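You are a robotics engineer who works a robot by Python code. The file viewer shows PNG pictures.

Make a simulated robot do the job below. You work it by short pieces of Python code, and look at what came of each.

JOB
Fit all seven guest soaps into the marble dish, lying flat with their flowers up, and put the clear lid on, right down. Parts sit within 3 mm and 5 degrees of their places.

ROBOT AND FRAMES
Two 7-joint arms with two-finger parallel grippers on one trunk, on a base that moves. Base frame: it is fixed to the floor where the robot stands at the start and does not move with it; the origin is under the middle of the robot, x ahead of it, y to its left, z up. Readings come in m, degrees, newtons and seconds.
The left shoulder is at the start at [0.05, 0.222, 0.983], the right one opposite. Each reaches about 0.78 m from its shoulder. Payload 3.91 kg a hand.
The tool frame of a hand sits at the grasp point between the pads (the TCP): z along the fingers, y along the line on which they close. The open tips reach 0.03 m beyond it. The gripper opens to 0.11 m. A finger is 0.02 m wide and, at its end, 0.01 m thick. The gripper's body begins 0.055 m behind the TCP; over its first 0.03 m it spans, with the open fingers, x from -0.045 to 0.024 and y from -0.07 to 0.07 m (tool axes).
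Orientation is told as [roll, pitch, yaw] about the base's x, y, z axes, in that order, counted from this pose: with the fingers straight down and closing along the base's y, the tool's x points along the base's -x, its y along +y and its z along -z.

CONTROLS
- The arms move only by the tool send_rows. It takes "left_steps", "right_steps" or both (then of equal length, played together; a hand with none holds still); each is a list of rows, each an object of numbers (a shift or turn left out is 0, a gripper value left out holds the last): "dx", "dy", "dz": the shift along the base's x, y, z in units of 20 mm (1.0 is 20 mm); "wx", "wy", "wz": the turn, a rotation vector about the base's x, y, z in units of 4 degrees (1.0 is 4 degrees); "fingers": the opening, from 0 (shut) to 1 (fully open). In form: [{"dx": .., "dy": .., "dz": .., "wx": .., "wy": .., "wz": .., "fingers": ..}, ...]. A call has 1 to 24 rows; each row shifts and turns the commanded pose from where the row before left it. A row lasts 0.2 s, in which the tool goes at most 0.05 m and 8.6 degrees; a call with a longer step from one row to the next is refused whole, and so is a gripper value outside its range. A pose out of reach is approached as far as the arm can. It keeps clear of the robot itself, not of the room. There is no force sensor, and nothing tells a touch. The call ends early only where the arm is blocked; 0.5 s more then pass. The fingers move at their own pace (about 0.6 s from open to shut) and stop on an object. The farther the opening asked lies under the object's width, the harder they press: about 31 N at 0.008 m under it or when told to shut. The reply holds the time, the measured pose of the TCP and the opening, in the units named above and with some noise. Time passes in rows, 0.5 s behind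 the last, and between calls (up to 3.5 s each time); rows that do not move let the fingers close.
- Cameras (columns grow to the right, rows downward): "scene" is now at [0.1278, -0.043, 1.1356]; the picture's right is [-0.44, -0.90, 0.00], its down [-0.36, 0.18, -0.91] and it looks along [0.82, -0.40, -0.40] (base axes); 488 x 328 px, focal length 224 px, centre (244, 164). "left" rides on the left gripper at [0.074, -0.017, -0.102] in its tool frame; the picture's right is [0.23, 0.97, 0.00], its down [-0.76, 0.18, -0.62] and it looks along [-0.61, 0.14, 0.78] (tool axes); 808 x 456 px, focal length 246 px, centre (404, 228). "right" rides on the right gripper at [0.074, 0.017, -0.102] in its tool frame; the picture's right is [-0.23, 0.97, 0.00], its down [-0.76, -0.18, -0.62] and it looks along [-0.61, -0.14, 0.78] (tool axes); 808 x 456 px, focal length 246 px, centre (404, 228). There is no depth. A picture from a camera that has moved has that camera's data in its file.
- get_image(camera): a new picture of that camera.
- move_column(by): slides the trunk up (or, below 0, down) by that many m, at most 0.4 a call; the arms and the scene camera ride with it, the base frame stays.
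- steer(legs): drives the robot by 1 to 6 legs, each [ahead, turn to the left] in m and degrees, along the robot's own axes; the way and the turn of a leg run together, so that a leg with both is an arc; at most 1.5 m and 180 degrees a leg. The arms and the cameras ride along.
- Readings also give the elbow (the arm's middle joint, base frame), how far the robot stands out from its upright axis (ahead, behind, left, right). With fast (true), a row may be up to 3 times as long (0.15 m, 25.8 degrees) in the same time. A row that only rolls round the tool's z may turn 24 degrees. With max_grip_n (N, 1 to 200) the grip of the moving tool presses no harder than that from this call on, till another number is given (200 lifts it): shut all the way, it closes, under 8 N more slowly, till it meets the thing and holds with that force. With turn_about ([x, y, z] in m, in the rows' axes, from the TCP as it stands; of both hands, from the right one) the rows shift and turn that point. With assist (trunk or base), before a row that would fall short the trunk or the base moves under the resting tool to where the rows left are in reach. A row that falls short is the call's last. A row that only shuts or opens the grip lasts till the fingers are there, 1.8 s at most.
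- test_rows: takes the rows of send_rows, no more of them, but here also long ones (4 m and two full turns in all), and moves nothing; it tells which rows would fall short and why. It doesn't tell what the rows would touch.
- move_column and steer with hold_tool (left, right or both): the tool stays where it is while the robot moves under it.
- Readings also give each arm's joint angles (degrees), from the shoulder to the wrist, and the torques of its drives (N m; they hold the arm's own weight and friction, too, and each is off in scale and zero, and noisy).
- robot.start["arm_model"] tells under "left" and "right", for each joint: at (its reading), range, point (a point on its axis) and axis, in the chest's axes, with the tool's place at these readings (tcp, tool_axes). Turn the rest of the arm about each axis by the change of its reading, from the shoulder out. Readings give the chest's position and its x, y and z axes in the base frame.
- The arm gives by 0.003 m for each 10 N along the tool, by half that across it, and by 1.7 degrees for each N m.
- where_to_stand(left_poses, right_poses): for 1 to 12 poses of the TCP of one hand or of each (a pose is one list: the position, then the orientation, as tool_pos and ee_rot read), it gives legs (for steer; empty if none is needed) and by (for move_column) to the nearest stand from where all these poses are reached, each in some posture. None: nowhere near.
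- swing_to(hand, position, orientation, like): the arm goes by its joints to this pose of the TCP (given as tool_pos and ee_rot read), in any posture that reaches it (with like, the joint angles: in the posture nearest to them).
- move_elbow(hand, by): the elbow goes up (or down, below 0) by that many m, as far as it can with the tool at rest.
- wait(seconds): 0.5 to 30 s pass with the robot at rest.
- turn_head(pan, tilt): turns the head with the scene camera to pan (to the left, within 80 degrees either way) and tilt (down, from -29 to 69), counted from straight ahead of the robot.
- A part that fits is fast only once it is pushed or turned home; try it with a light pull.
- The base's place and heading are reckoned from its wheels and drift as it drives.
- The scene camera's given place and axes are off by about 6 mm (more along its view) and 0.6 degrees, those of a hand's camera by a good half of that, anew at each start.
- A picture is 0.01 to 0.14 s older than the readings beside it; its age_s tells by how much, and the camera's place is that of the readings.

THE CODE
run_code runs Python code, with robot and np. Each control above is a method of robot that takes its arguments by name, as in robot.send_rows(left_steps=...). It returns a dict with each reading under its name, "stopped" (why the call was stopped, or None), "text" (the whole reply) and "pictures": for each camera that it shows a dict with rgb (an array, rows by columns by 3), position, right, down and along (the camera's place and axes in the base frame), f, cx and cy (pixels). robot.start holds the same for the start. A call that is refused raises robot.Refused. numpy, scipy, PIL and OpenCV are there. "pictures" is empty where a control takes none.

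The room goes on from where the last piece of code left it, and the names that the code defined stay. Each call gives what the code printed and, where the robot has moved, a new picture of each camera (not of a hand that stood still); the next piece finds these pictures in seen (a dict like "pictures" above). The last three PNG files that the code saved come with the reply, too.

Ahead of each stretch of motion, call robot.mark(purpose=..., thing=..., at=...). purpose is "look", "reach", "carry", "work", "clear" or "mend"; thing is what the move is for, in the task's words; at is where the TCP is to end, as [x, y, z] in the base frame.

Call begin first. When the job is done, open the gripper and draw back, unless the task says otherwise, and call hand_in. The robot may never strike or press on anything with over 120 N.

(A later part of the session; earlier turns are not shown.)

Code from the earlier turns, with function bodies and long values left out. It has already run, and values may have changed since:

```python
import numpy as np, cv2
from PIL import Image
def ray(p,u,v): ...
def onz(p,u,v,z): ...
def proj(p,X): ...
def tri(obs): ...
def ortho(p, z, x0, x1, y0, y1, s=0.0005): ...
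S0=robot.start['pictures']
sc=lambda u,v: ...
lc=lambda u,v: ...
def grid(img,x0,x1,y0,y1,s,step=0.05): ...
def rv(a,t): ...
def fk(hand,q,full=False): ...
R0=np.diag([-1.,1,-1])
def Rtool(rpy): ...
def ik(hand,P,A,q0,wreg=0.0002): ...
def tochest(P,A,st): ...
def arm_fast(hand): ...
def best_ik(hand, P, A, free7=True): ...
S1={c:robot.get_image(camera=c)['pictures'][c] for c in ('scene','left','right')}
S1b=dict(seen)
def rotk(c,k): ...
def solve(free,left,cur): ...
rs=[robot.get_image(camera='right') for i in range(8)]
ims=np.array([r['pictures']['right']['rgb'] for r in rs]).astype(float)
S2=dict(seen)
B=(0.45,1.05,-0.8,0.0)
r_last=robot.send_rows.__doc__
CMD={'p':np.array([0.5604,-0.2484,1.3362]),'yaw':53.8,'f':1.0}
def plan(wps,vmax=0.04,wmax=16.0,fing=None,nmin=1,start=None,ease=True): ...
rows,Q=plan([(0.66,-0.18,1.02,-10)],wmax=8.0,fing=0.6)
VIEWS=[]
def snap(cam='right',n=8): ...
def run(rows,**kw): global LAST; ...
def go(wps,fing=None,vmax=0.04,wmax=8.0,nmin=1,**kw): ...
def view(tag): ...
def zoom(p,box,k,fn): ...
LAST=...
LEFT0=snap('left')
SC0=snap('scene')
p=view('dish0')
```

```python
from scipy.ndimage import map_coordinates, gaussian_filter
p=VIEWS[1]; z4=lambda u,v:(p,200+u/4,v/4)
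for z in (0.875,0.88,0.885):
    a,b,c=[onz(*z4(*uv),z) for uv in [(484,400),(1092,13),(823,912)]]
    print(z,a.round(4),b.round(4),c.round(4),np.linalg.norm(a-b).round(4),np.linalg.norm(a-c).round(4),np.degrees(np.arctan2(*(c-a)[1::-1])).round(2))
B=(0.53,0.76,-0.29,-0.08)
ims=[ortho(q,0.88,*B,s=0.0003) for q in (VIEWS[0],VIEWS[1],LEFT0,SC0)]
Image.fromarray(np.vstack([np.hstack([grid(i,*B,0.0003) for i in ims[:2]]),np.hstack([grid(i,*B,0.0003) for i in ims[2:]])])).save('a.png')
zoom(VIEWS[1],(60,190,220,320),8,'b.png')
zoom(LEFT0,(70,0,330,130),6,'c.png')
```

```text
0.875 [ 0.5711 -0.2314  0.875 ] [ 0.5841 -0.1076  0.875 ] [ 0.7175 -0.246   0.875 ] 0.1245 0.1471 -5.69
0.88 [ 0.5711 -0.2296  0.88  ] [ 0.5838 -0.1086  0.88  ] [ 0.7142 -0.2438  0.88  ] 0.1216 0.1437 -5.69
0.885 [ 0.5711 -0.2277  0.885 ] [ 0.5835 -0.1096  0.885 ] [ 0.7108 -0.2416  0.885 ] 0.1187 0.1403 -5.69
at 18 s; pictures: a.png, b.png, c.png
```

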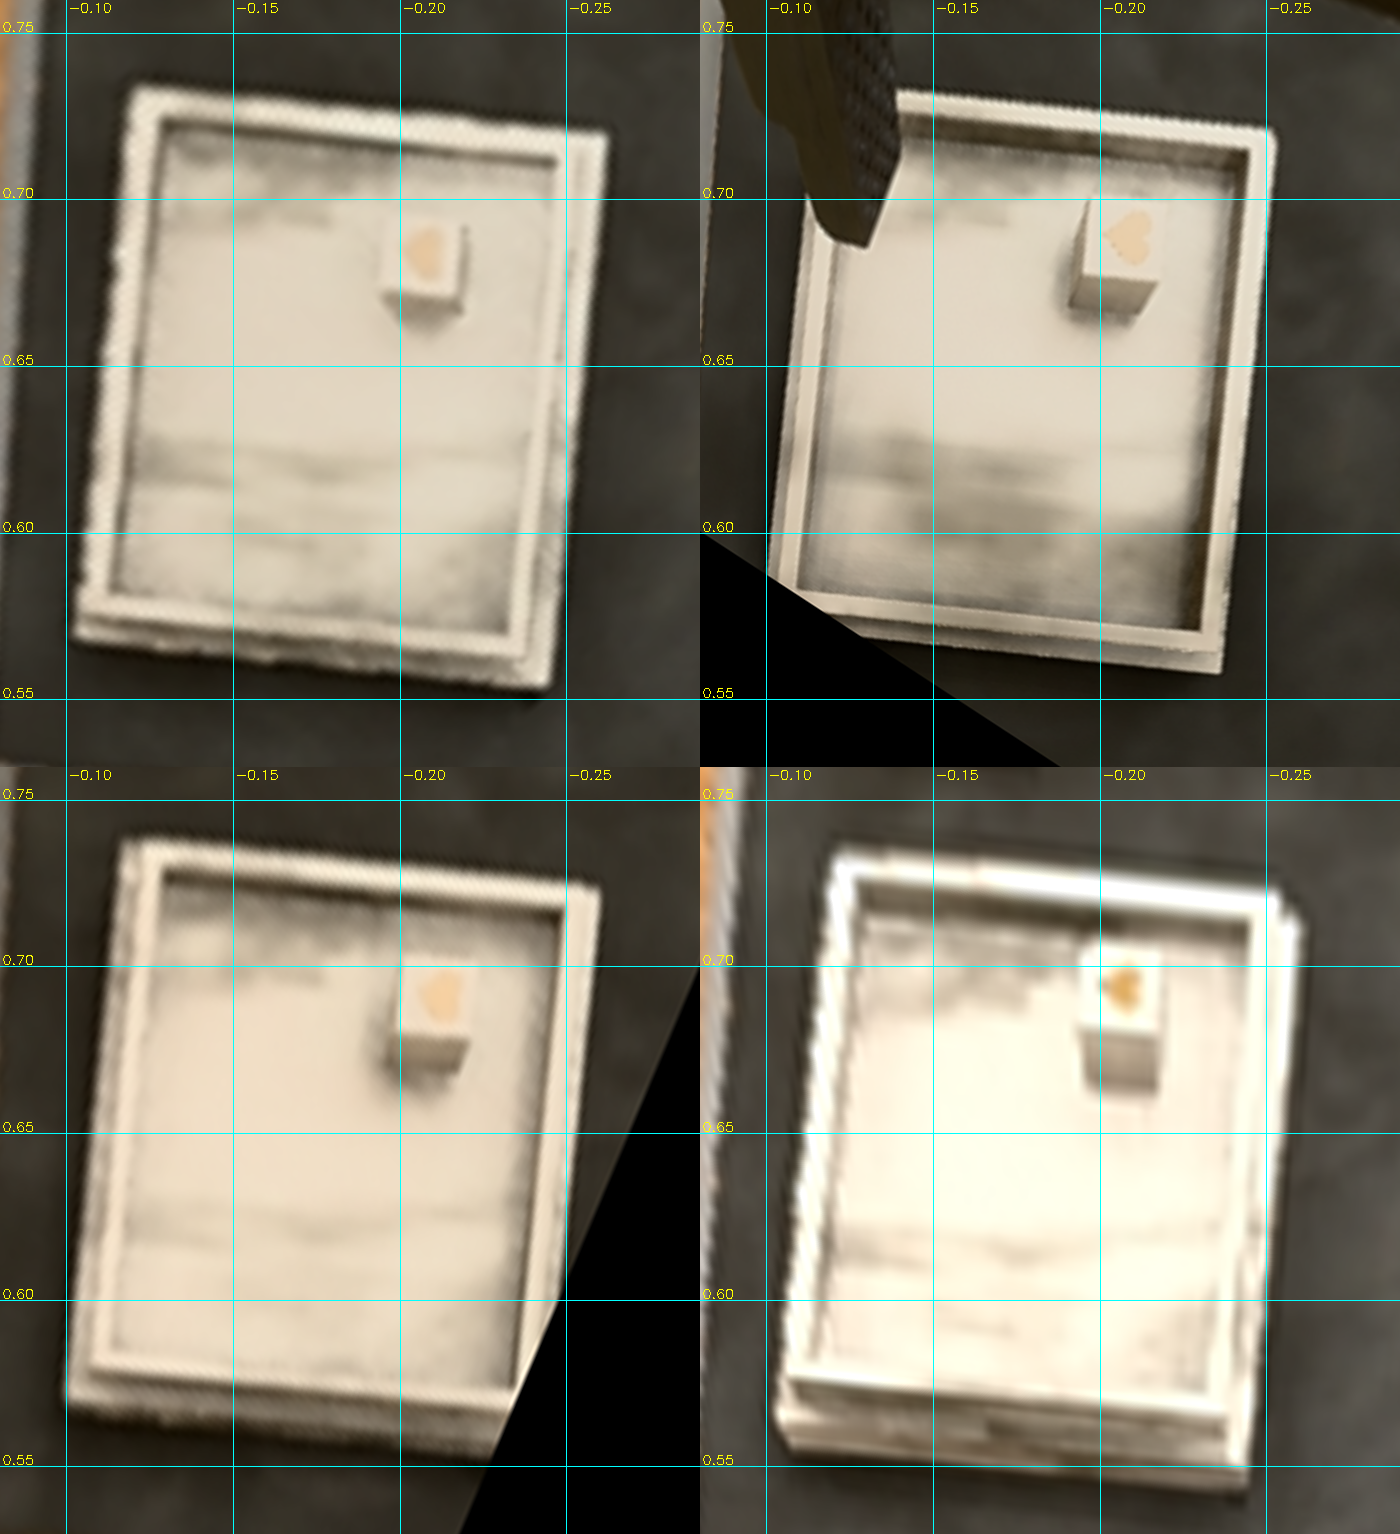

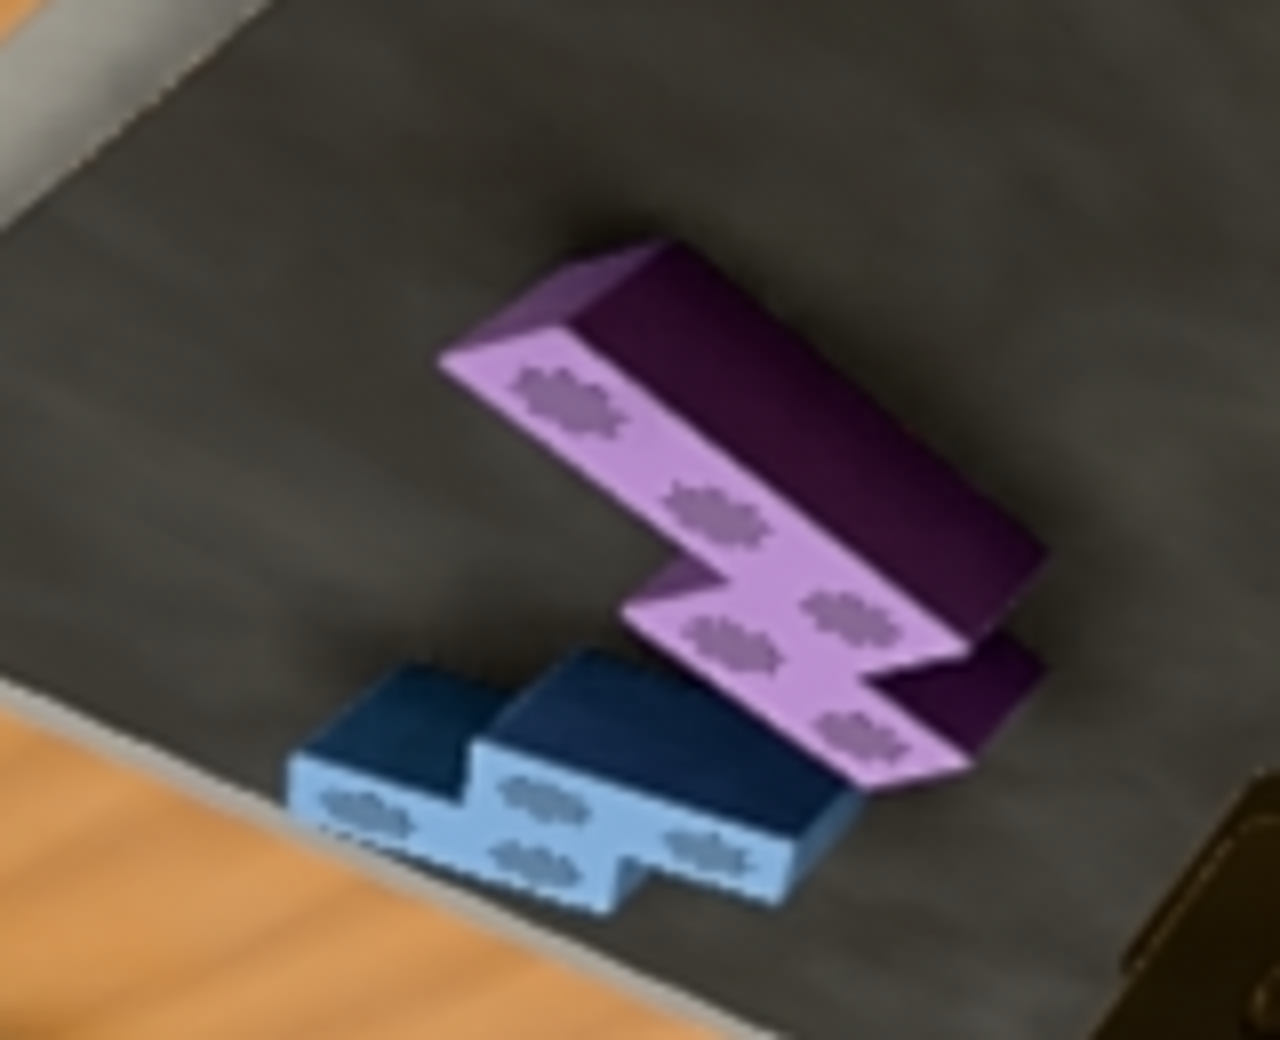

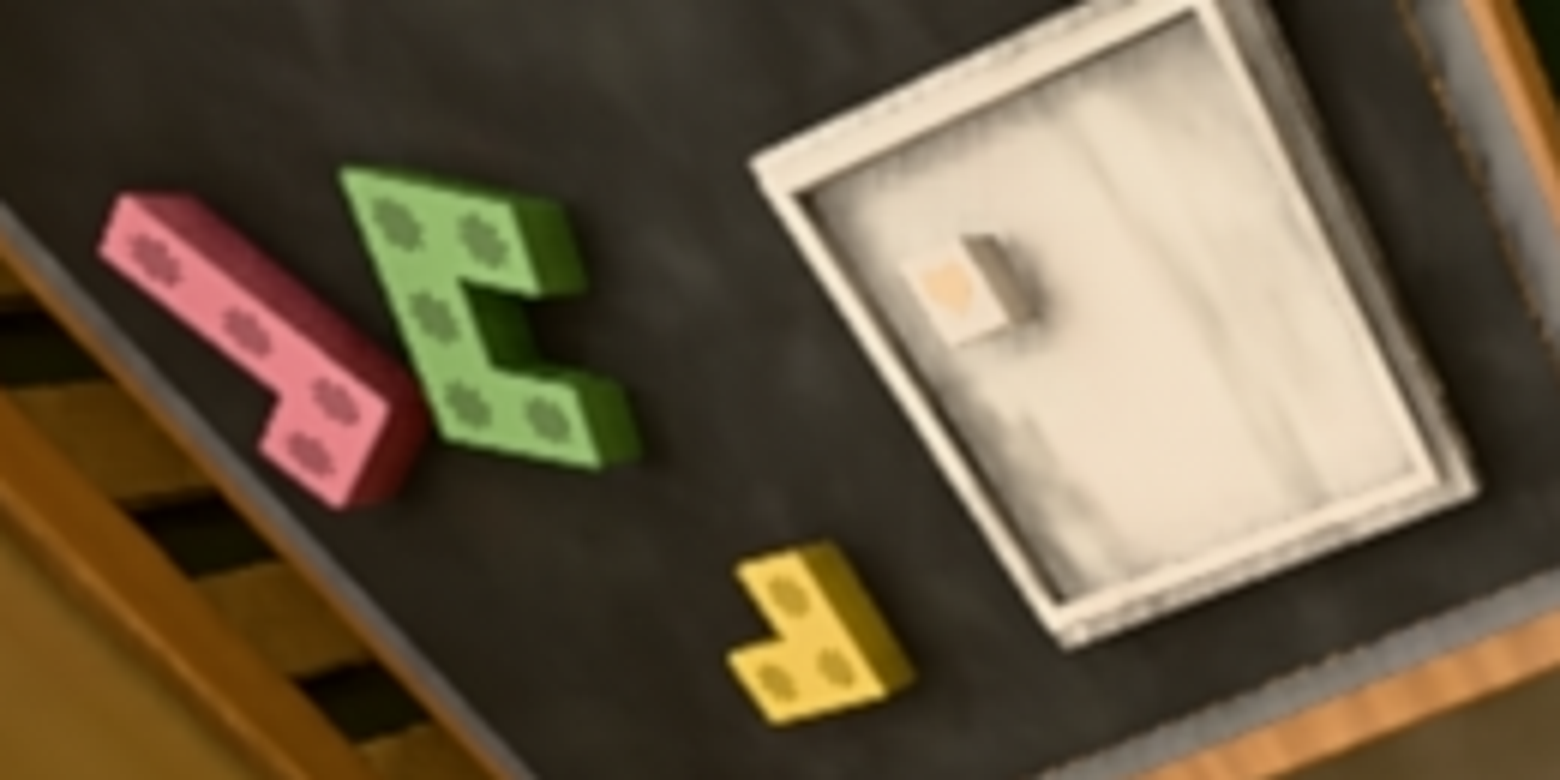

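```python
src=r'''
import numpy as np, cv2
from scipy.spatial.transform import Rotation as Rot
from scipy.ndimage import map_coordinates, gaussian_filter
from scipy.optimize import least_squares
from PIL import Image
SH={'yellow':['X.','XX'],'green':['XXX','X.X'],'pink':['X..','XXX'],'orange':['XX.','.XX'],'purple':['.X','XX','X.','X.'],'blue':['X.','XX','.X'],'white':['XX','XX']}
CELLS={k:np.array([(-r,-c) for r,row in enumerate(v) for c,ch in enumerate(row) if ch=='X'],float) for k,v in SH.items()}
def outline(cells):
    S={tuple(map(int,c)) for c in cells}; E={}
    for x,y in S:
        if (x+1,y) not in S: E[(2*x+1,2*y-1)]=(2*x+1,2*y+1)
        if (x,y+1) not in S: E[(2*x+1,2*y+1)]=(2*x-1,2*y+1)
        if (x-1,y) not in S: E[(2*x-1,2*y+1)]=(2*x-1,2*y-1)
        if (x,y-1) not in S: E[(2*x-1,2*y-1)]=(2*x+1,2*y-1)
    s=min(E); L=[s]
    while E[L[-1]]!=s: L.append(E[L[-1]])
    L=np.array(L)/2.; V=[];N=[]
    for i in range(len(L)):
        a=L[i]-L[i-1]; b=L[(i+1)%len(L)]-L[i]
        if abs(a@b)<1e-9: V.append(L[i]); N.append(np.array([a[1],-a[0]])+np.array([b[1],-b[0]]))
    return np.array(V),np.array(N)   # ccw vertices, outward corner directions
OUT={k:outline(c) for k,c in CELLS.items()}
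def Rz(t):
    c,s=np.cos(t),np.sin(t); return np.array([[c,-s,0],[s,c,0],[0,0,1.]])
def rvec(v):
    t=np.linalg.norm(v)
    if t<1e-12: return np.eye(3)
    k=v/t; K=np.array([[0,-k[2],k[1]],[k[2],0,-k[0]],[-k[1],k[0],0]])
    return np.eye(3)+np.sin(t)*K+(1-np.cos(t))*K@K
def camR(p):
    R=np.stack([p['right'],p['down'],p['along']],1); U,_,Vt=np.linalg.svd(R); return U@Vt
def mkcam(p,R,t):
    q=dict(p); q['position']=t; q['right'],q['down'],q['along']=R[:,0],R[:,1],R[:,2]; return q
def proj(p,X):
    X=np.atleast_2d(X)-p['position']; z=X@p['along']
    return np.stack([p['cx']+p['f']*(X@p['right'])/z,p['cy']+p['f']*(X@p['down'])/z],-1)
def hit(o,X,box):
    # does the segment o->X pass through box=(R,t,lo,hi)?
    R,t,lo,hi=box; a=(o-t)@R; b=(X-t)@R; d=b-a; d=np.where(np.abs(d)<1e-12,1e-12,d)
    t1=(lo-a)/d; t2=(hi-a)/d
    tn=np.minimum(t1,t2).max(1); tf=np.maximum(t1,t2).min(1)
    L=np.linalg.norm(d,axis=1)
    return (tn<tf)&(tf>0)&(tn<1-0.0012/L)
def lin(img): return (np.clip(img,0,255)/255.)**2.2
def find_edges(p,cam,A,B,boxes,rng=3.0,step=2.0,thr=5.,trim=3.0):
    a,b=proj(cam,np.array([A,B]))
    if min((A-cam['position'])@cam['along'],(B-cam['position'])@cam['along'])<0.02: return np.zeros((0,2))
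    L=np.linalg.norm(b-a)
    if L<2*trim+1: return np.zeros((0,2))
    n=min(int((L-2*trim)/step)+1,60); s=np.linspace(trim/L,1-trim/L,n)
    X=A+s[:,None]*(B-A); uv=proj(cam,X); t=(b-a)/L; nr=np.array([-t[1],t[0]])
    H,W=p['rgb'].shape[:2]
    ok=(uv[:,0]>4)&(uv[:,0]<W-4)&(uv[:,1]>4)&(uv[:,1]<H-4)
    for bx in boxes:
        if ok.any(): ok&=~hit(cam['position'],X,bx)
    uv=uv[ok]
    if len(uv)==0: return uv
    ks=np.arange(-rng-1,rng+1.01,0.25); img=p['rgbf']
    pr=0
    for dt in (-1,0,1):
        G=uv[:,None,:]+ks[None,:,None]*nr+dt*t
        pr=pr+np.stack([map_coordinates(img[...,c],[G[...,1]-0.5,G[...,0]-0.5],order=1,mode='nearest') for c in range(3)],-1)/3
    pr=gaussian_filter(pr,(0,1.5,0),mode='nearest')
    g=np.linalg.norm(pr[:,4:]-pr[:,:-4],axis=2)/np.sqrt(3); kk=ks[2:-2]
    out=[]
    for i in range(len(uv)):
        gi=g[i]; pk=np.where((gi[1:-1]>gi[:-2])&(gi[1:-1]>=gi[2:])&(gi[1:-1]>thr))[0]+1
        if len(pk)==0: continue
        j=pk[np.argmax(gi[pk]*np.exp(-0.5*(kk[pk]/(0.6*rng))**2))]
        if abs(kk[j])>rng: continue
        d=(gi[j-1]-gi[j+1])/(2*(gi[j-1]-2*gi[j]+gi[j+1]))
        out.append(uv[i]+(kk[j]+0.25*d)*nr)
    return np.array(out).reshape(-1,2)
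def line_res(cam,A,B,pts):
    a,b=proj(cam,np.array([A,B])); t=(b-a)/np.linalg.norm(b-a)
    return (pts-a)@np.array([-t[1],t[0]])
def find_flower(p,cam,R,c,pitch,boxes,srch=0.0):
    # centre of the dark flower near the 3D point c on the plane with axes R
    h=pitch*0.40; g=np.linspace(-h,h,49); U,V=np.meshgrid(g,g,indexing='ij'); rr=np.hypot(U,V)
    H,W=p['rgb'].shape[:2]; c=c.copy(); c0=c.copy()
    if (c-cam['position'])@cam['along']<0.02: return None
    gray=p['rgbf'].mean(2)
    for it in range(6):
        X=c+U.reshape(-1,1)*R[:,0]+V.reshape(-1,1)*R[:,1]; uv=proj(cam,X)
        m=(rr<h).ravel()
        if uv[m].min()<1 or uv[m,0].max()>W-1 or uv[m,1].max()>H-1: return None
        I=map_coordinates(gray,[uv[:,1]-0.5,uv[:,0]-0.5],order=1).reshape(U.shape)
        ring=(rr>0.85*h)&(rr<h)
        bg=np.median(I[ring]); fg=np.median(I[rr<0.35*h])
        if bg-fg<4: return None
        if it>=2:
            Am=np.c_[np.ones(ring.sum()),U[ring],V[ring]]; co=np.linalg.lstsq(Am,I[ring],rcond=None)[0]; BG=co[0]+co[1]*U+co[2]*V
        else: BG=bg
        w=np.clip(((BG-I)/BG/((bg-fg)/bg)-0.25)/0.5,0,1)*(rr<0.92*h)
        d=np.array([(w*U).sum(),(w*V).sum()])/w.sum(); c=c+d[0]*R[:,0]+d[1]*R[:,1]
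    Xs=X[m][::23]
    for bx in boxes:
        if hit(cam['position'],Xs,bx).any(): return None
    rad=np.sqrt(w.sum()/np.pi)*(g[1]-g[0])
    if not(0.2*pitch<rad<0.33*pitch) or np.linalg.norm(d)>0.0002 or np.linalg.norm(c-c0)>0.45*pitch: return None
    return proj(cam,c)[0],rad
'''
open('vis.py','w').write(src); exec(src)
# ---- parameters (metres, radians)
PAR={}; SIG={}
def par(k,v,s=None):
    PAR[k]=np.atleast_1d(np.array(v,float)); SIG[k]=(PAR[k].copy(),np.broadcast_to(np.array(1.0 if s is None else s,float),PAR[k].shape).copy())
D2=np.pi/180
for c,s in (('right',1),('left',1),('scene',1.8)): par('he_'+c,np.zeros(6),[0.003*s]*3+[0.35*D2*s]*3)
par('dish',[0.649,-0.177,-5.7*D2],[0.02,0.02,0.1])
par('dsize',[0.072,0.0606,0.006,0.005],0.005)     # inner half x, half y, wall, flange
par('dz',[0.880,0.868,0.868,0.892],0.01)          # rim, floor, flange top, post top
par('post',[0.036,-0.024,0.011],0.005)
par('zmat',[0.858],0.01)
par('soap',[0.024,0.0005,0.026],[0.002,0.002,0.005])   # pitch, inset, height
init={'yellow':(0.838,-0.150,-10),'green':(0.858,-0.250,-33),'pink':(0.920,-0.262,16),'orange':(0.846,-0.396,-19),'purple':(0.625,-0.550,-17),'blue':(0.620,-0.628,20),'white':(0.772,-0.657,14)}
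for n,(x,y,a) in init.items(): par('m_'+n,[x,y,a*D2],[0.03,0.03,0.3])
def addview(p,cam,state,sp=0.0005,sr=0.1):
    p['cam']=cam; p['state']=dict(state); p['key']='v%d'%len(ALL); p['R']=camR(p); par(p['key'],np.zeros(6),[sp]*3+[sr*D2]*3); p['obs']=[]; ALL.append(p); return p
def camof(p,P=None,own=True):
    P=P or PAR; h=P['he_'+p['cam']]; v=P[p['key']] if own else np.zeros(6)
    R=p['R']@rvec(h[3:]); t=p['position']+p['R']@h[:3]
    return mkcam(p,rvec(v[3:])@R,t+v[:3])
def rect(a,b,z,R,t,c=(0,0)): return (np.array([[a,b,0],[-a,b,0],[-a,-b,0],[a,-b,0]])+[c[0],c[1],z])@R.T+t
def dishframe(P,key='dish'): return Rz(P[key][2]),np.array([P[key][0],P[key][1],0])
def dish_edges(P,key='dish'):
    R,t=dishframe(P,key); a,b,w,e=P['dsize']; zr,zf,zl,zp=P['dz']; px,py,ph=P['post']
    rs={'in':rect(a,b,zr,R,t),'out':rect(a+w,b+w,zr,R,t),'fl':rect(a+w+e,b+w+e,zl,R,t),'fb':rect(a+w+e,b+w+e,P['zmat'][0],R,t),'floor':rect(a,b,zf,R,t),'pt':rect(ph,ph,zp,R,t,(px,py)),'pb':rect(ph,ph,zf,R,t,(px,py))}
    E={(k,i):(v[i],v[(i+1)%4]) for k,v in rs.items() for i in range(4)}
    for i in range(4): E[('pv',i)]=(rs['pt'][i],rs['pb'][i])
    return E
def dish_boxes(P,key='dish'):
    R,t=dishframe(P,key); a,b,w,e=P['dsize']; zr,zf,zl,zp=P['dz']; px,py,ph=P['post']; zm=P['zmat'][0]; A=np.array
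    return [(R,t,A([a,-b-w,zm]),A([a+w,b+w,zr])),(R,t,A([-a-w,-b-w,zm]),A([-a,b+w,zr])),(R,t,A([-a,b,zm]),A([a,b+w,zr])),(R,t,A([-a,-b-w,zm]),A([a,-b,zr])),(R,t,A([-a-w-e,-b-w-e,zm]),A([a+w+e,b+w+e,min(zl,zf)])),(R,t,A([px-ph,py-ph,zf]),A([px+ph,py+ph,zp]))]
def soapframe(P,key,cam=None):
    # frame at the bottom centre of cell (0,0)
    v=P[key]
    if key[0]=='m': return Rz(v[2]),np.array([v[0],v[1],P['zmat'][0]])
    if key[0]=='d':   # in the dish frame
        R,t=dishframe(P,DISHKEY(cam)); return R@Rz(v[2]),t+R@np.array([v[0],v[1],0])+[0,0,P['dz'][1]]
    if key[0]=='h':   # held: in the tool frame, z up
        R,t=toolframe(cam); return R@rvec(np.array([v[4],v[5],0]))@Rz(v[3]),t+R@v[:3]
DISHKEY=lambda cam: cam['state'].get('dish','dish') if cam is not None else 'dish'
HE_T={'right':np.array([0.074,0.017,-0.102]),'left':np.array([0.074,-0.017,-0.102])}
def nomR(c):
    s=-1 if c=='right' else 1
    R=np.array([[0.2285*s,0.9736,0],[-0.7607,0.1785*s,-0.6240],[-0.6075,0.1426*s,0.7814]]).T; U,_,Vt=np.linalg.svd(R); return U@Vt
HE_R={c:nomR(c) for c in HE_T}
def toolframe(cam):
    # frame at the TCP with z up, x away from the camera; equals Rz(yaw) when the hand is upright
    c=cam['cam']; h=cam.get('he',PAR['he_'+c]); Rc=np.stack([cam['right'],cam['down'],cam['along']],1)
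    Rn=Rc@rvec(h[3:]).T; tn=cam['position']-Rn@h[:3]
    A=Rn@HE_R[c].T; return A@R0,tn-A@HE_T[c]
def soap_pts(P,n,key,cam=None):
    R,t=soapframe(P,key,cam); pi,ins,h=P['soap']; V,N=OUT[n]; V=V*pi-N*ins
    bot=np.c_[V,np.zeros(len(V))]@R.T+t; top=bot+R[:,2]*h
    fl=np.c_[CELLS[n]*pi,np.full(len(CELLS[n]),h+0.0001)]@R.T+t
    return bot,top,fl,R,t
def soap_edges(P,n,key,cam=None):
    bot,top,fl,R,t=soap_pts(P,n,key,cam); m=len(bot); E={}
    for i in range(m): E[('t',i)]=(top[i],top[(i+1)%m]); E[('b',i)]=(bot[i],bot[(i+1)%m]); E[('v',i)]=(top[i],bot[i])
    return E,fl
def soap_boxes(P,n,key,cam=None):
    R,t=soapframe(P,key,cam); pi,ins,h=P['soap']; C=CELLS[n]; o=[]; s=pi/2-ins
    for i,a in enumerate(C):
        for b in C[i+1:]:
            if np.abs(a-b).sum()==1: o.append((R,t,np.r_[np.minimum(a,b)*pi-s,0],np.r_[np.maximum(a,b)*pi+s,h]))
    if n=='white': o.append((R,t,np.r_[C.min(0)*pi-s,0],np.r_[C.max(0)*pi+s,h]))
    return o
def grip_boxes(cam,w,m=0.003):
    R,t=toolframe(cam); A=np.array
    return [(R,t,A([-0.011-m,w/2-m,-0.030-m]),A([0.011+m,w/2+0.012+m,0.06])),(R,t,A([-0.011-m,-w/2-0.012-m,-0.030-m]),A([0.011+m,-w/2+m,0.06])),
            (R,t,A([-0.012-m,w/2,-0.004]),A([0.012+m,w/2+0.02+m,0.06])),(R,t,A([-0.012-m,-w/2-0.02-m,-0.004]),A([0.012+m,-w/2,0.06])),
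            (R,t,A([-0.026-m,-0.075,0.052]),A([0.05,0.075,0.2]))]
def allboxes(p,cam,m=0.003):
    bx=dish_boxes(PAR,DISHKEY(cam))
    for n in SH:
        if p['state'].get(n): bx+=soap_boxes(PAR,n,p['state'][n],cam)
    if p['cam']!='scene': bx+=grip_boxes(cam,p.get('w',0.11),m)
    return bx
def draw(p,box,k,fn,obs=True):
    cam=camof(p); im=np.array(Image.fromarray(p['rgb']).crop(box).resize(((box[2]-box[0])*k,(box[3]-box[1])*k),Image.BICUBIC)); bx=allboxes(p,cam)
    T=lambda uv:(uv-box[:2])*k-0.5
    Es=list(dish_edges(PAR,DISHKEY(cam)).values()); F=[]
    for n in SH:
        if p['state'].get(n): E,fl=soap_edges(PAR,n,p['state'][n],cam); Es+=list(E.values()); F+=list(fl)
    for A,B in Es:
        X=A+np.linspace(0,1,max(3,int(np.linalg.norm(B-A)/0.002)))[:,None]*(B-A); ok=(X-cam['position'])@cam['along']>0.02
        for b in bx: ok&=~hit(cam['position'],X,b)
        for u in T(proj(cam,X[ok])) if ok.any() else []:
            if np.abs(u).max()<1e4: cv2.circle(im,tuple(int(round(x)) for x in u),1,(255,0,0),-1)
    for u in T(proj(cam,np.array(F))) if F else []:
        if np.abs(u).max()<1e4: cv2.drawMarker(im,tuple(int(round(x)) for x in u),(255,0,0),cv2.MARKER_CROSS,7,1)
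    if obs:
        for o in p['obs']:
            for u in T(np.atleast_2d(o[3])): cv2.circle(im,tuple(int(round(x)) for x in u),1,(0,255,255),-1)
    if fn: Image.fromarray(im).save(fn)
    return im
ALL=[]; STATE={n:'m_'+n for n in SH}
addview(VIEWS[0],'right',STATE); addview(VIEWS[1],'right',STATE); addview(LEFT0,'left',STATE)
draw(ALL[0],(100,0,480,230),4,'a.png'); draw(ALL[1],(60,0,560,320),3,'b.png'); draw(ALL[2],(70,0,330,130),6,'c.png')
```

```text
at 18 s; pictures: a.png, b.png, c.png
```

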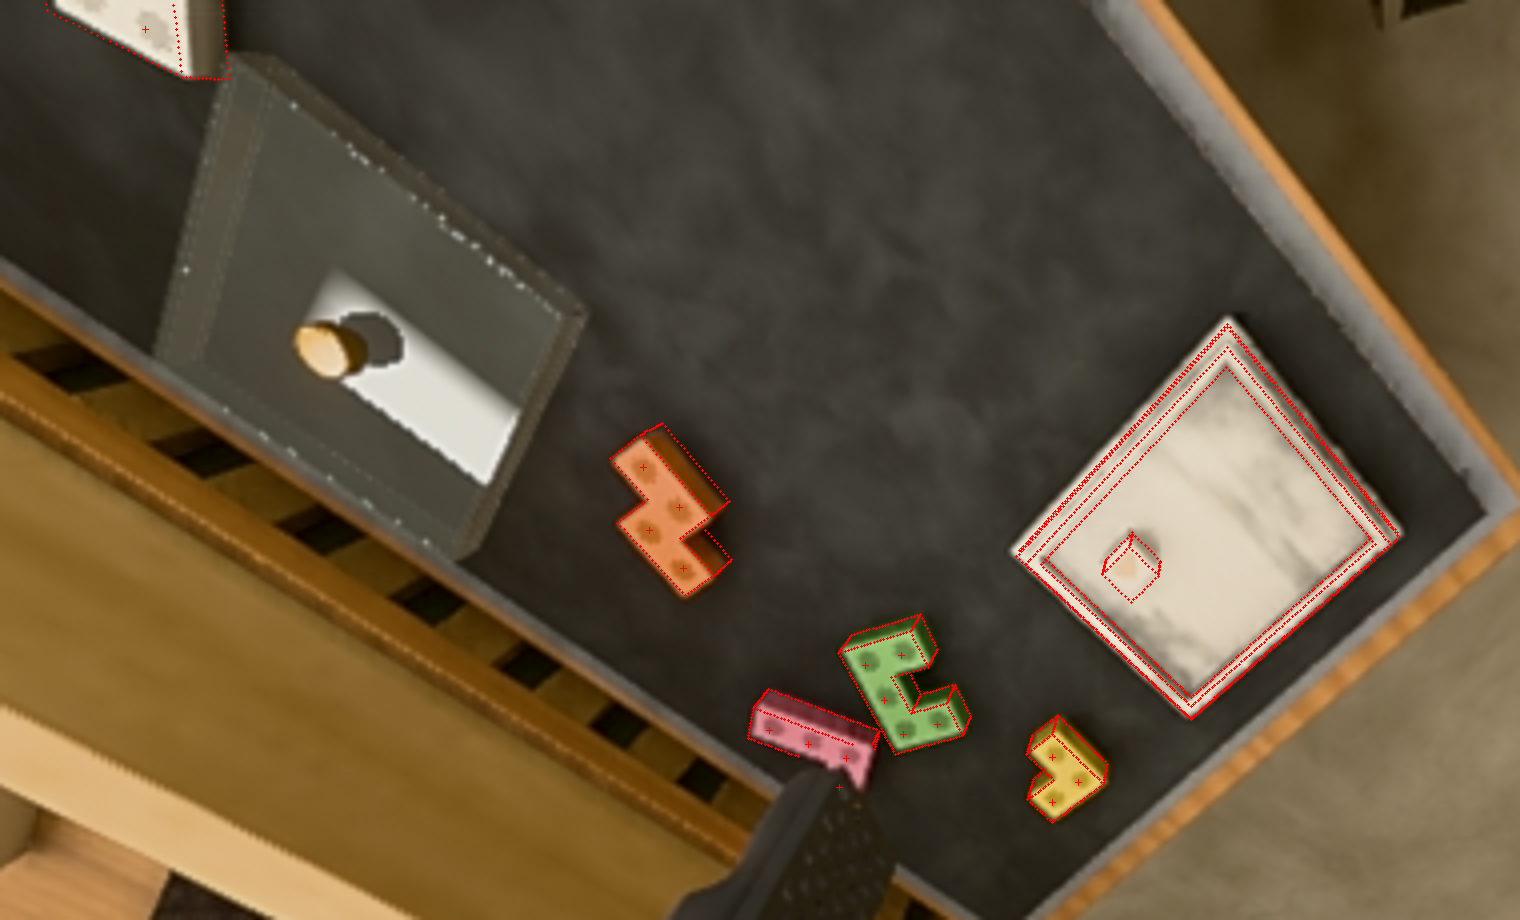

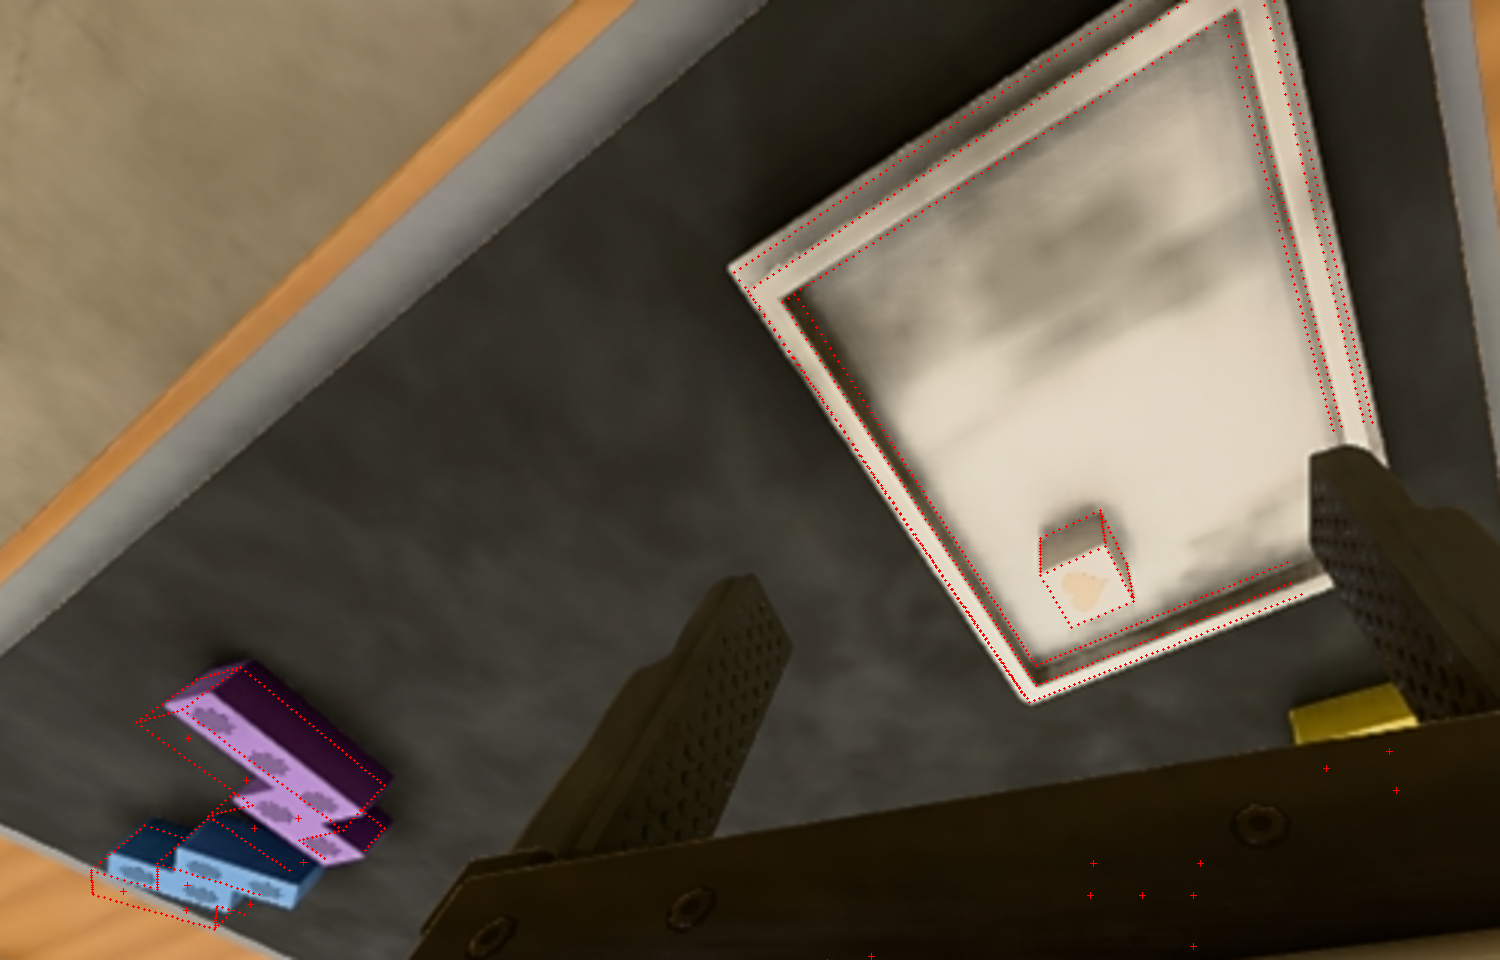

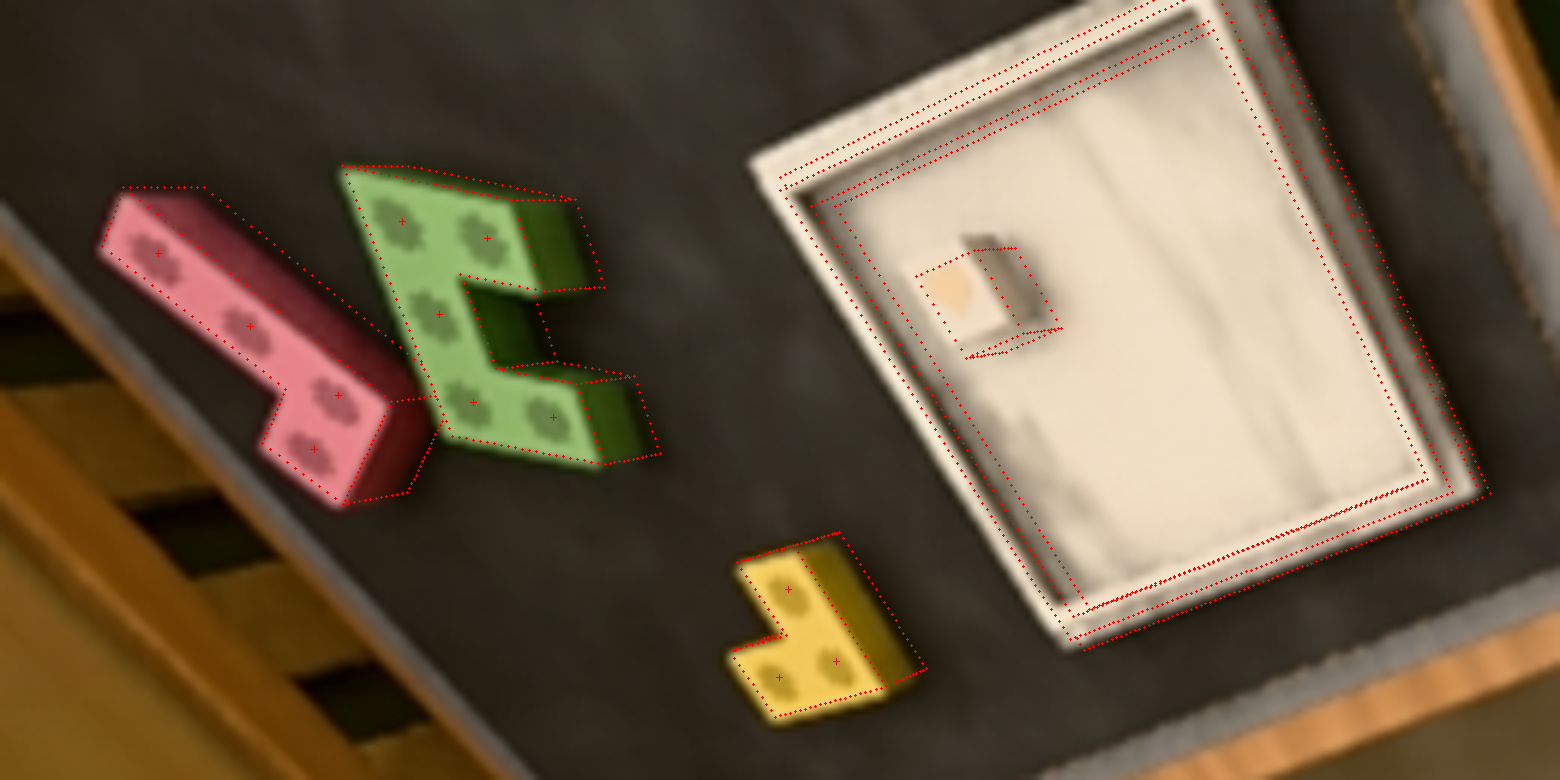

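```python
def detect(p,rng=2.5,m=0.003,dishkeys=('in','out','fl','pt','pb','pv'),only=None):
    cam=camof(p); bx=allboxes(p,cam,m); obs=[o for o in p['obs'] if o[0][0]=='m']
    dist=lambda X: np.linalg.norm(X-cam['position'])
    if only is None or 'dish' in only:
      for k,(A,B) in dish_edges(PAR,DISHKEY(cam)).items():
        if k[0] not in dishkeys: continue
        pts=find_edges(p,cam,A,B,bx,rng=rng,step=3.0,thr=5.)
        if len(pts)>=3: obs.append(('de',None,k,pts))
    for n in SH:
        key=p['state'].get(n)
        if not key or (only is not None and n not in only): continue
        E,fl=soap_edges(PAR,n,key,cam); R,t=soapframe(PAR,key,cam)
        for k,(A,B) in E.items():
            pts=find_edges(p,cam,A,B,bx,rng=rng,step=2.0,thr=4.)
            if len(pts)>=2: obs.append(('se',n,k,pts))
        for i,c in enumerate(fl):
            f=find_flower(p,cam,R,c,PAR['soap'][0],bx)
            if f is not None: obs.append(('sf',n,i,f[0]))
    p['obs']=obs
def vres(p,P,split=False):
    cam=camof(p,P); cam['he']=P['he_'+p['cam']]; out=[]; DE=None; SE={}
    for ty,n,k,pts in p['obs']:
        if ty in('de','md'):
            if DE is None: DE=dish_edges(P,DISHKEY(cam))
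            if ty=='md': out.append((proj(cam,DE[k][0])[0]-pts)/0.5); continue
            s={'in':0.35,'out':0.6,'fl':0.6,'pt':0.4}.get(k[0],0.8)
            out.append(line_res(cam,*DE[k],pts)/(s*np.sqrt(max(1,len(pts)/4))))
        else:
            if n not in SE: SE[n]=soap_edges(P,n,p['state'][n],cam)
            E,fl=SE[n]
            if ty=='se':
                s=0.35 if k[0]=='t' else 0.7
                out.append(line_res(cam,*E[k],pts)/(s*np.sqrt(max(1,len(pts)/3))))
            else: out.append((proj(cam,fl[k])[0]-pts)/(0.15 if ty=='sf' else 0.5))
    if split: return out
    return np.concatenate(out) if out else np.zeros(0)
def deps(p):
    d={'he_'+p['cam'],p['key'],'zmat','soap','dz'}
    for ty,n,k,pts in p['obs']:
        if ty in('de','md'): d|={p['state'].get('dish','dish'),'dsize','post'}
        else:
            d.add(p['state'][n])
            if p['state'][n][0]=='d': d.add(p['state'].get('dish','dish'))
    return d
def fit(views=None,free=None,iters=5,verbose=True):
    global COV
    views=[p for p in (views or ALL) if p['obs']]
    keys=sorted(set().union(*[deps(p) for p in views]))
    if free is not None: keys=[k for k in keys if k in free]
    off={}; n=0
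    for k in keys: off[k]=n; n+=len(PAR[k])
    for it in range(iters):
        H=np.zeros((n,n)); g=np.zeros(n); cost=0
        for p in views:
            r=vres(p,PAR); ks=[k for k in deps(p) if k in off]; idx=[]; J=[]
            for k in ks:
                for i in range(len(PAR[k])):
                    P=dict(PAR); P[k]=PAR[k].copy(); P[k][i]+=1e-6
                    J.append((vres(p,P)-r)/1e-6); idx.append(off[k]+i)
            if not J: continue
            J=np.array(J).T; w=1/(1+(r/(1.0 if it else 2.0))**2)
            H[np.ix_(idx,idx)]+=J.T@(J*w[:,None]); g[idx]+=J.T@(w*r); cost+=np.log1p(r**2).sum()
        for k in keys:
            m,s=SIG[k]; sl=np.arange(off[k],off[k]+len(m)); H[sl,sl]+=1/s**2; g[sl]+=(PAR[k]-m)/s**2
        dx=-np.linalg.solve(H,g)
        for k in keys: PAR[k]=PAR[k]+dx[off[k]:off[k]+len(PAR[k])]
    C=np.sqrt(np.diag(np.linalg.inv(H))); COV={k:C[off[k]:off[k]+len(PAR[k])] for k in keys}
    if verbose: print('cost',round(cost,1))
def show(*ks):
    for k in ks:
        v=PAR[k]; u=np.full(len(v),1000.)
        if k[:2] in('m_','d_') or k.startswith('dish'): u[2]=1/D2
        if k[:2] in('he','h_') or k[0]=='v': u[3:]=1/D2
        print(k,(v*u).round(2).tolist(),'+-',(COV[k]*u).round(2).tolist() if k in COV else '')
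p=ALL[1]; z8=lambda u,v:np.array([60+u/8,190+v/8])
p['obs']=[('mf','purple',i,z8(*uv)) for i,uv in enumerate([(862,737),(852,620),(733,645),(717,516),(568,403)])]+[('mf','blue',i,z8(*uv)) for i,uv in enumerate([(710,853),(545,800),(535,865),(367,812)])]
p['obs']+=[('md',None,('in',i),np.array([200+u/4,v/4])) for i,(u,v) in [(2,(484,400)),(1,(1092,13)),(3,(823,912))]]
p=ALL[2]; z6=lambda u,v:np.array([70+u/6,v/6])
p['obs']=[('md',None,('in',i),z6(*uv)) for i,uv in [(3,(790,192)),(2,(1196,10)),(0,(1056,603))]]+[('md',None,('pt',2),z6(962,238)),('md',None,('pt',1),z6(1010,325))]
for p in ALL: detect(p,only=['yellow','green','pink','orange']); p['obs']=[o for o in p['obs'] if o[0]!='se']
fit()
for rng in (3,2,1.5):
    for p in ALL: detect(p,rng=rng)
    fit()
for p in ALL: p['obs']=[o for o in p['obs'] if o[0][0]!='m']
fit()
show(*PAR)
draw(ALL[0],(100,0,480,230),4,'a.png'); draw(ALL[1],(60,0,560,320),3,'b.png'); _=draw(ALL[2],(70,0,330,130),6,'c.png')
```

```text
cost 9.4
cost 246.8
cost 196.4
cost 165.9
cost 149.3
he_right [-0.69, 1.6, 0.08, -0.07, -0.02, -0.14] +- [1.33, 1.81, 1.75, 0.15, 0.18, 0.21]
he_left [-1.95, 0.78, 2.03, 0.06, 0.23, 0.12] +- [1.78, 2.15, 2.11, 0.18, 0.21, 0.22]
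he_scene [0.0, 0.0, 0.0, 0.0, 0.0, 0.0] +- 
dish [649.66, -178.8, -5.92] +- [1.23, 1.2, 0.26]
dsize [72.71, 60.75, 5.85, 6.47] +- [0.28, 0.23, 0.12, 0.18]
dz [881.79, 868.31, 869.38, 890.34] +- [2.4, 4.94, 2.5, 4.51]
post [37.2, -24.57, 11.68] +- [2.52, 0.89, 0.26]
zmat [857.96] +- [2.64]
soap [24.02, 0.17, 21.05] +- [0.1, 0.07, 0.26]
m_yellow [841.28, -147.34, -11.35] +- [1.63, 1.59, 0.47]
m_green [861.33, -248.58, -33.2] +- [1.66, 1.52, 0.32]
m_pink [923.77, -259.69, 15.7] +- [1.85, 1.71, 0.43]
m_orange [854.45, -396.0, -20.1] +- [1.82, 1.48, 0.44]
m_purple [626.96, -545.9, -17.21] +- [1.85, 1.87, 0.37]
m_blue [621.83, -626.4, 17.66] +- [2.14, 2.32, 0.52]
m_white [776.38, -656.98, 11.83] +- [2.41, 1.85, 1.49]
v0 [-0.04, 0.07, 0.08, 0.04, -0.01, 0.02] +- [0.49, 0.49, 0.49, 0.09, 0.09, 0.09]
v1 [-0.03, -0.1, -0.06, -0.01, 0.04, -0.01] +- [0.49, 0.49, 0.49, 0.09, 0.09, 0.09]
v2 [0.07, 0.03, -0.03, 0.0, 0.02, 0.0] +- [0.5, 0.5, 0.5, 0.1, 0.1, 0.1]
at 18 s; pictures: a.png, b.png, c.png
```

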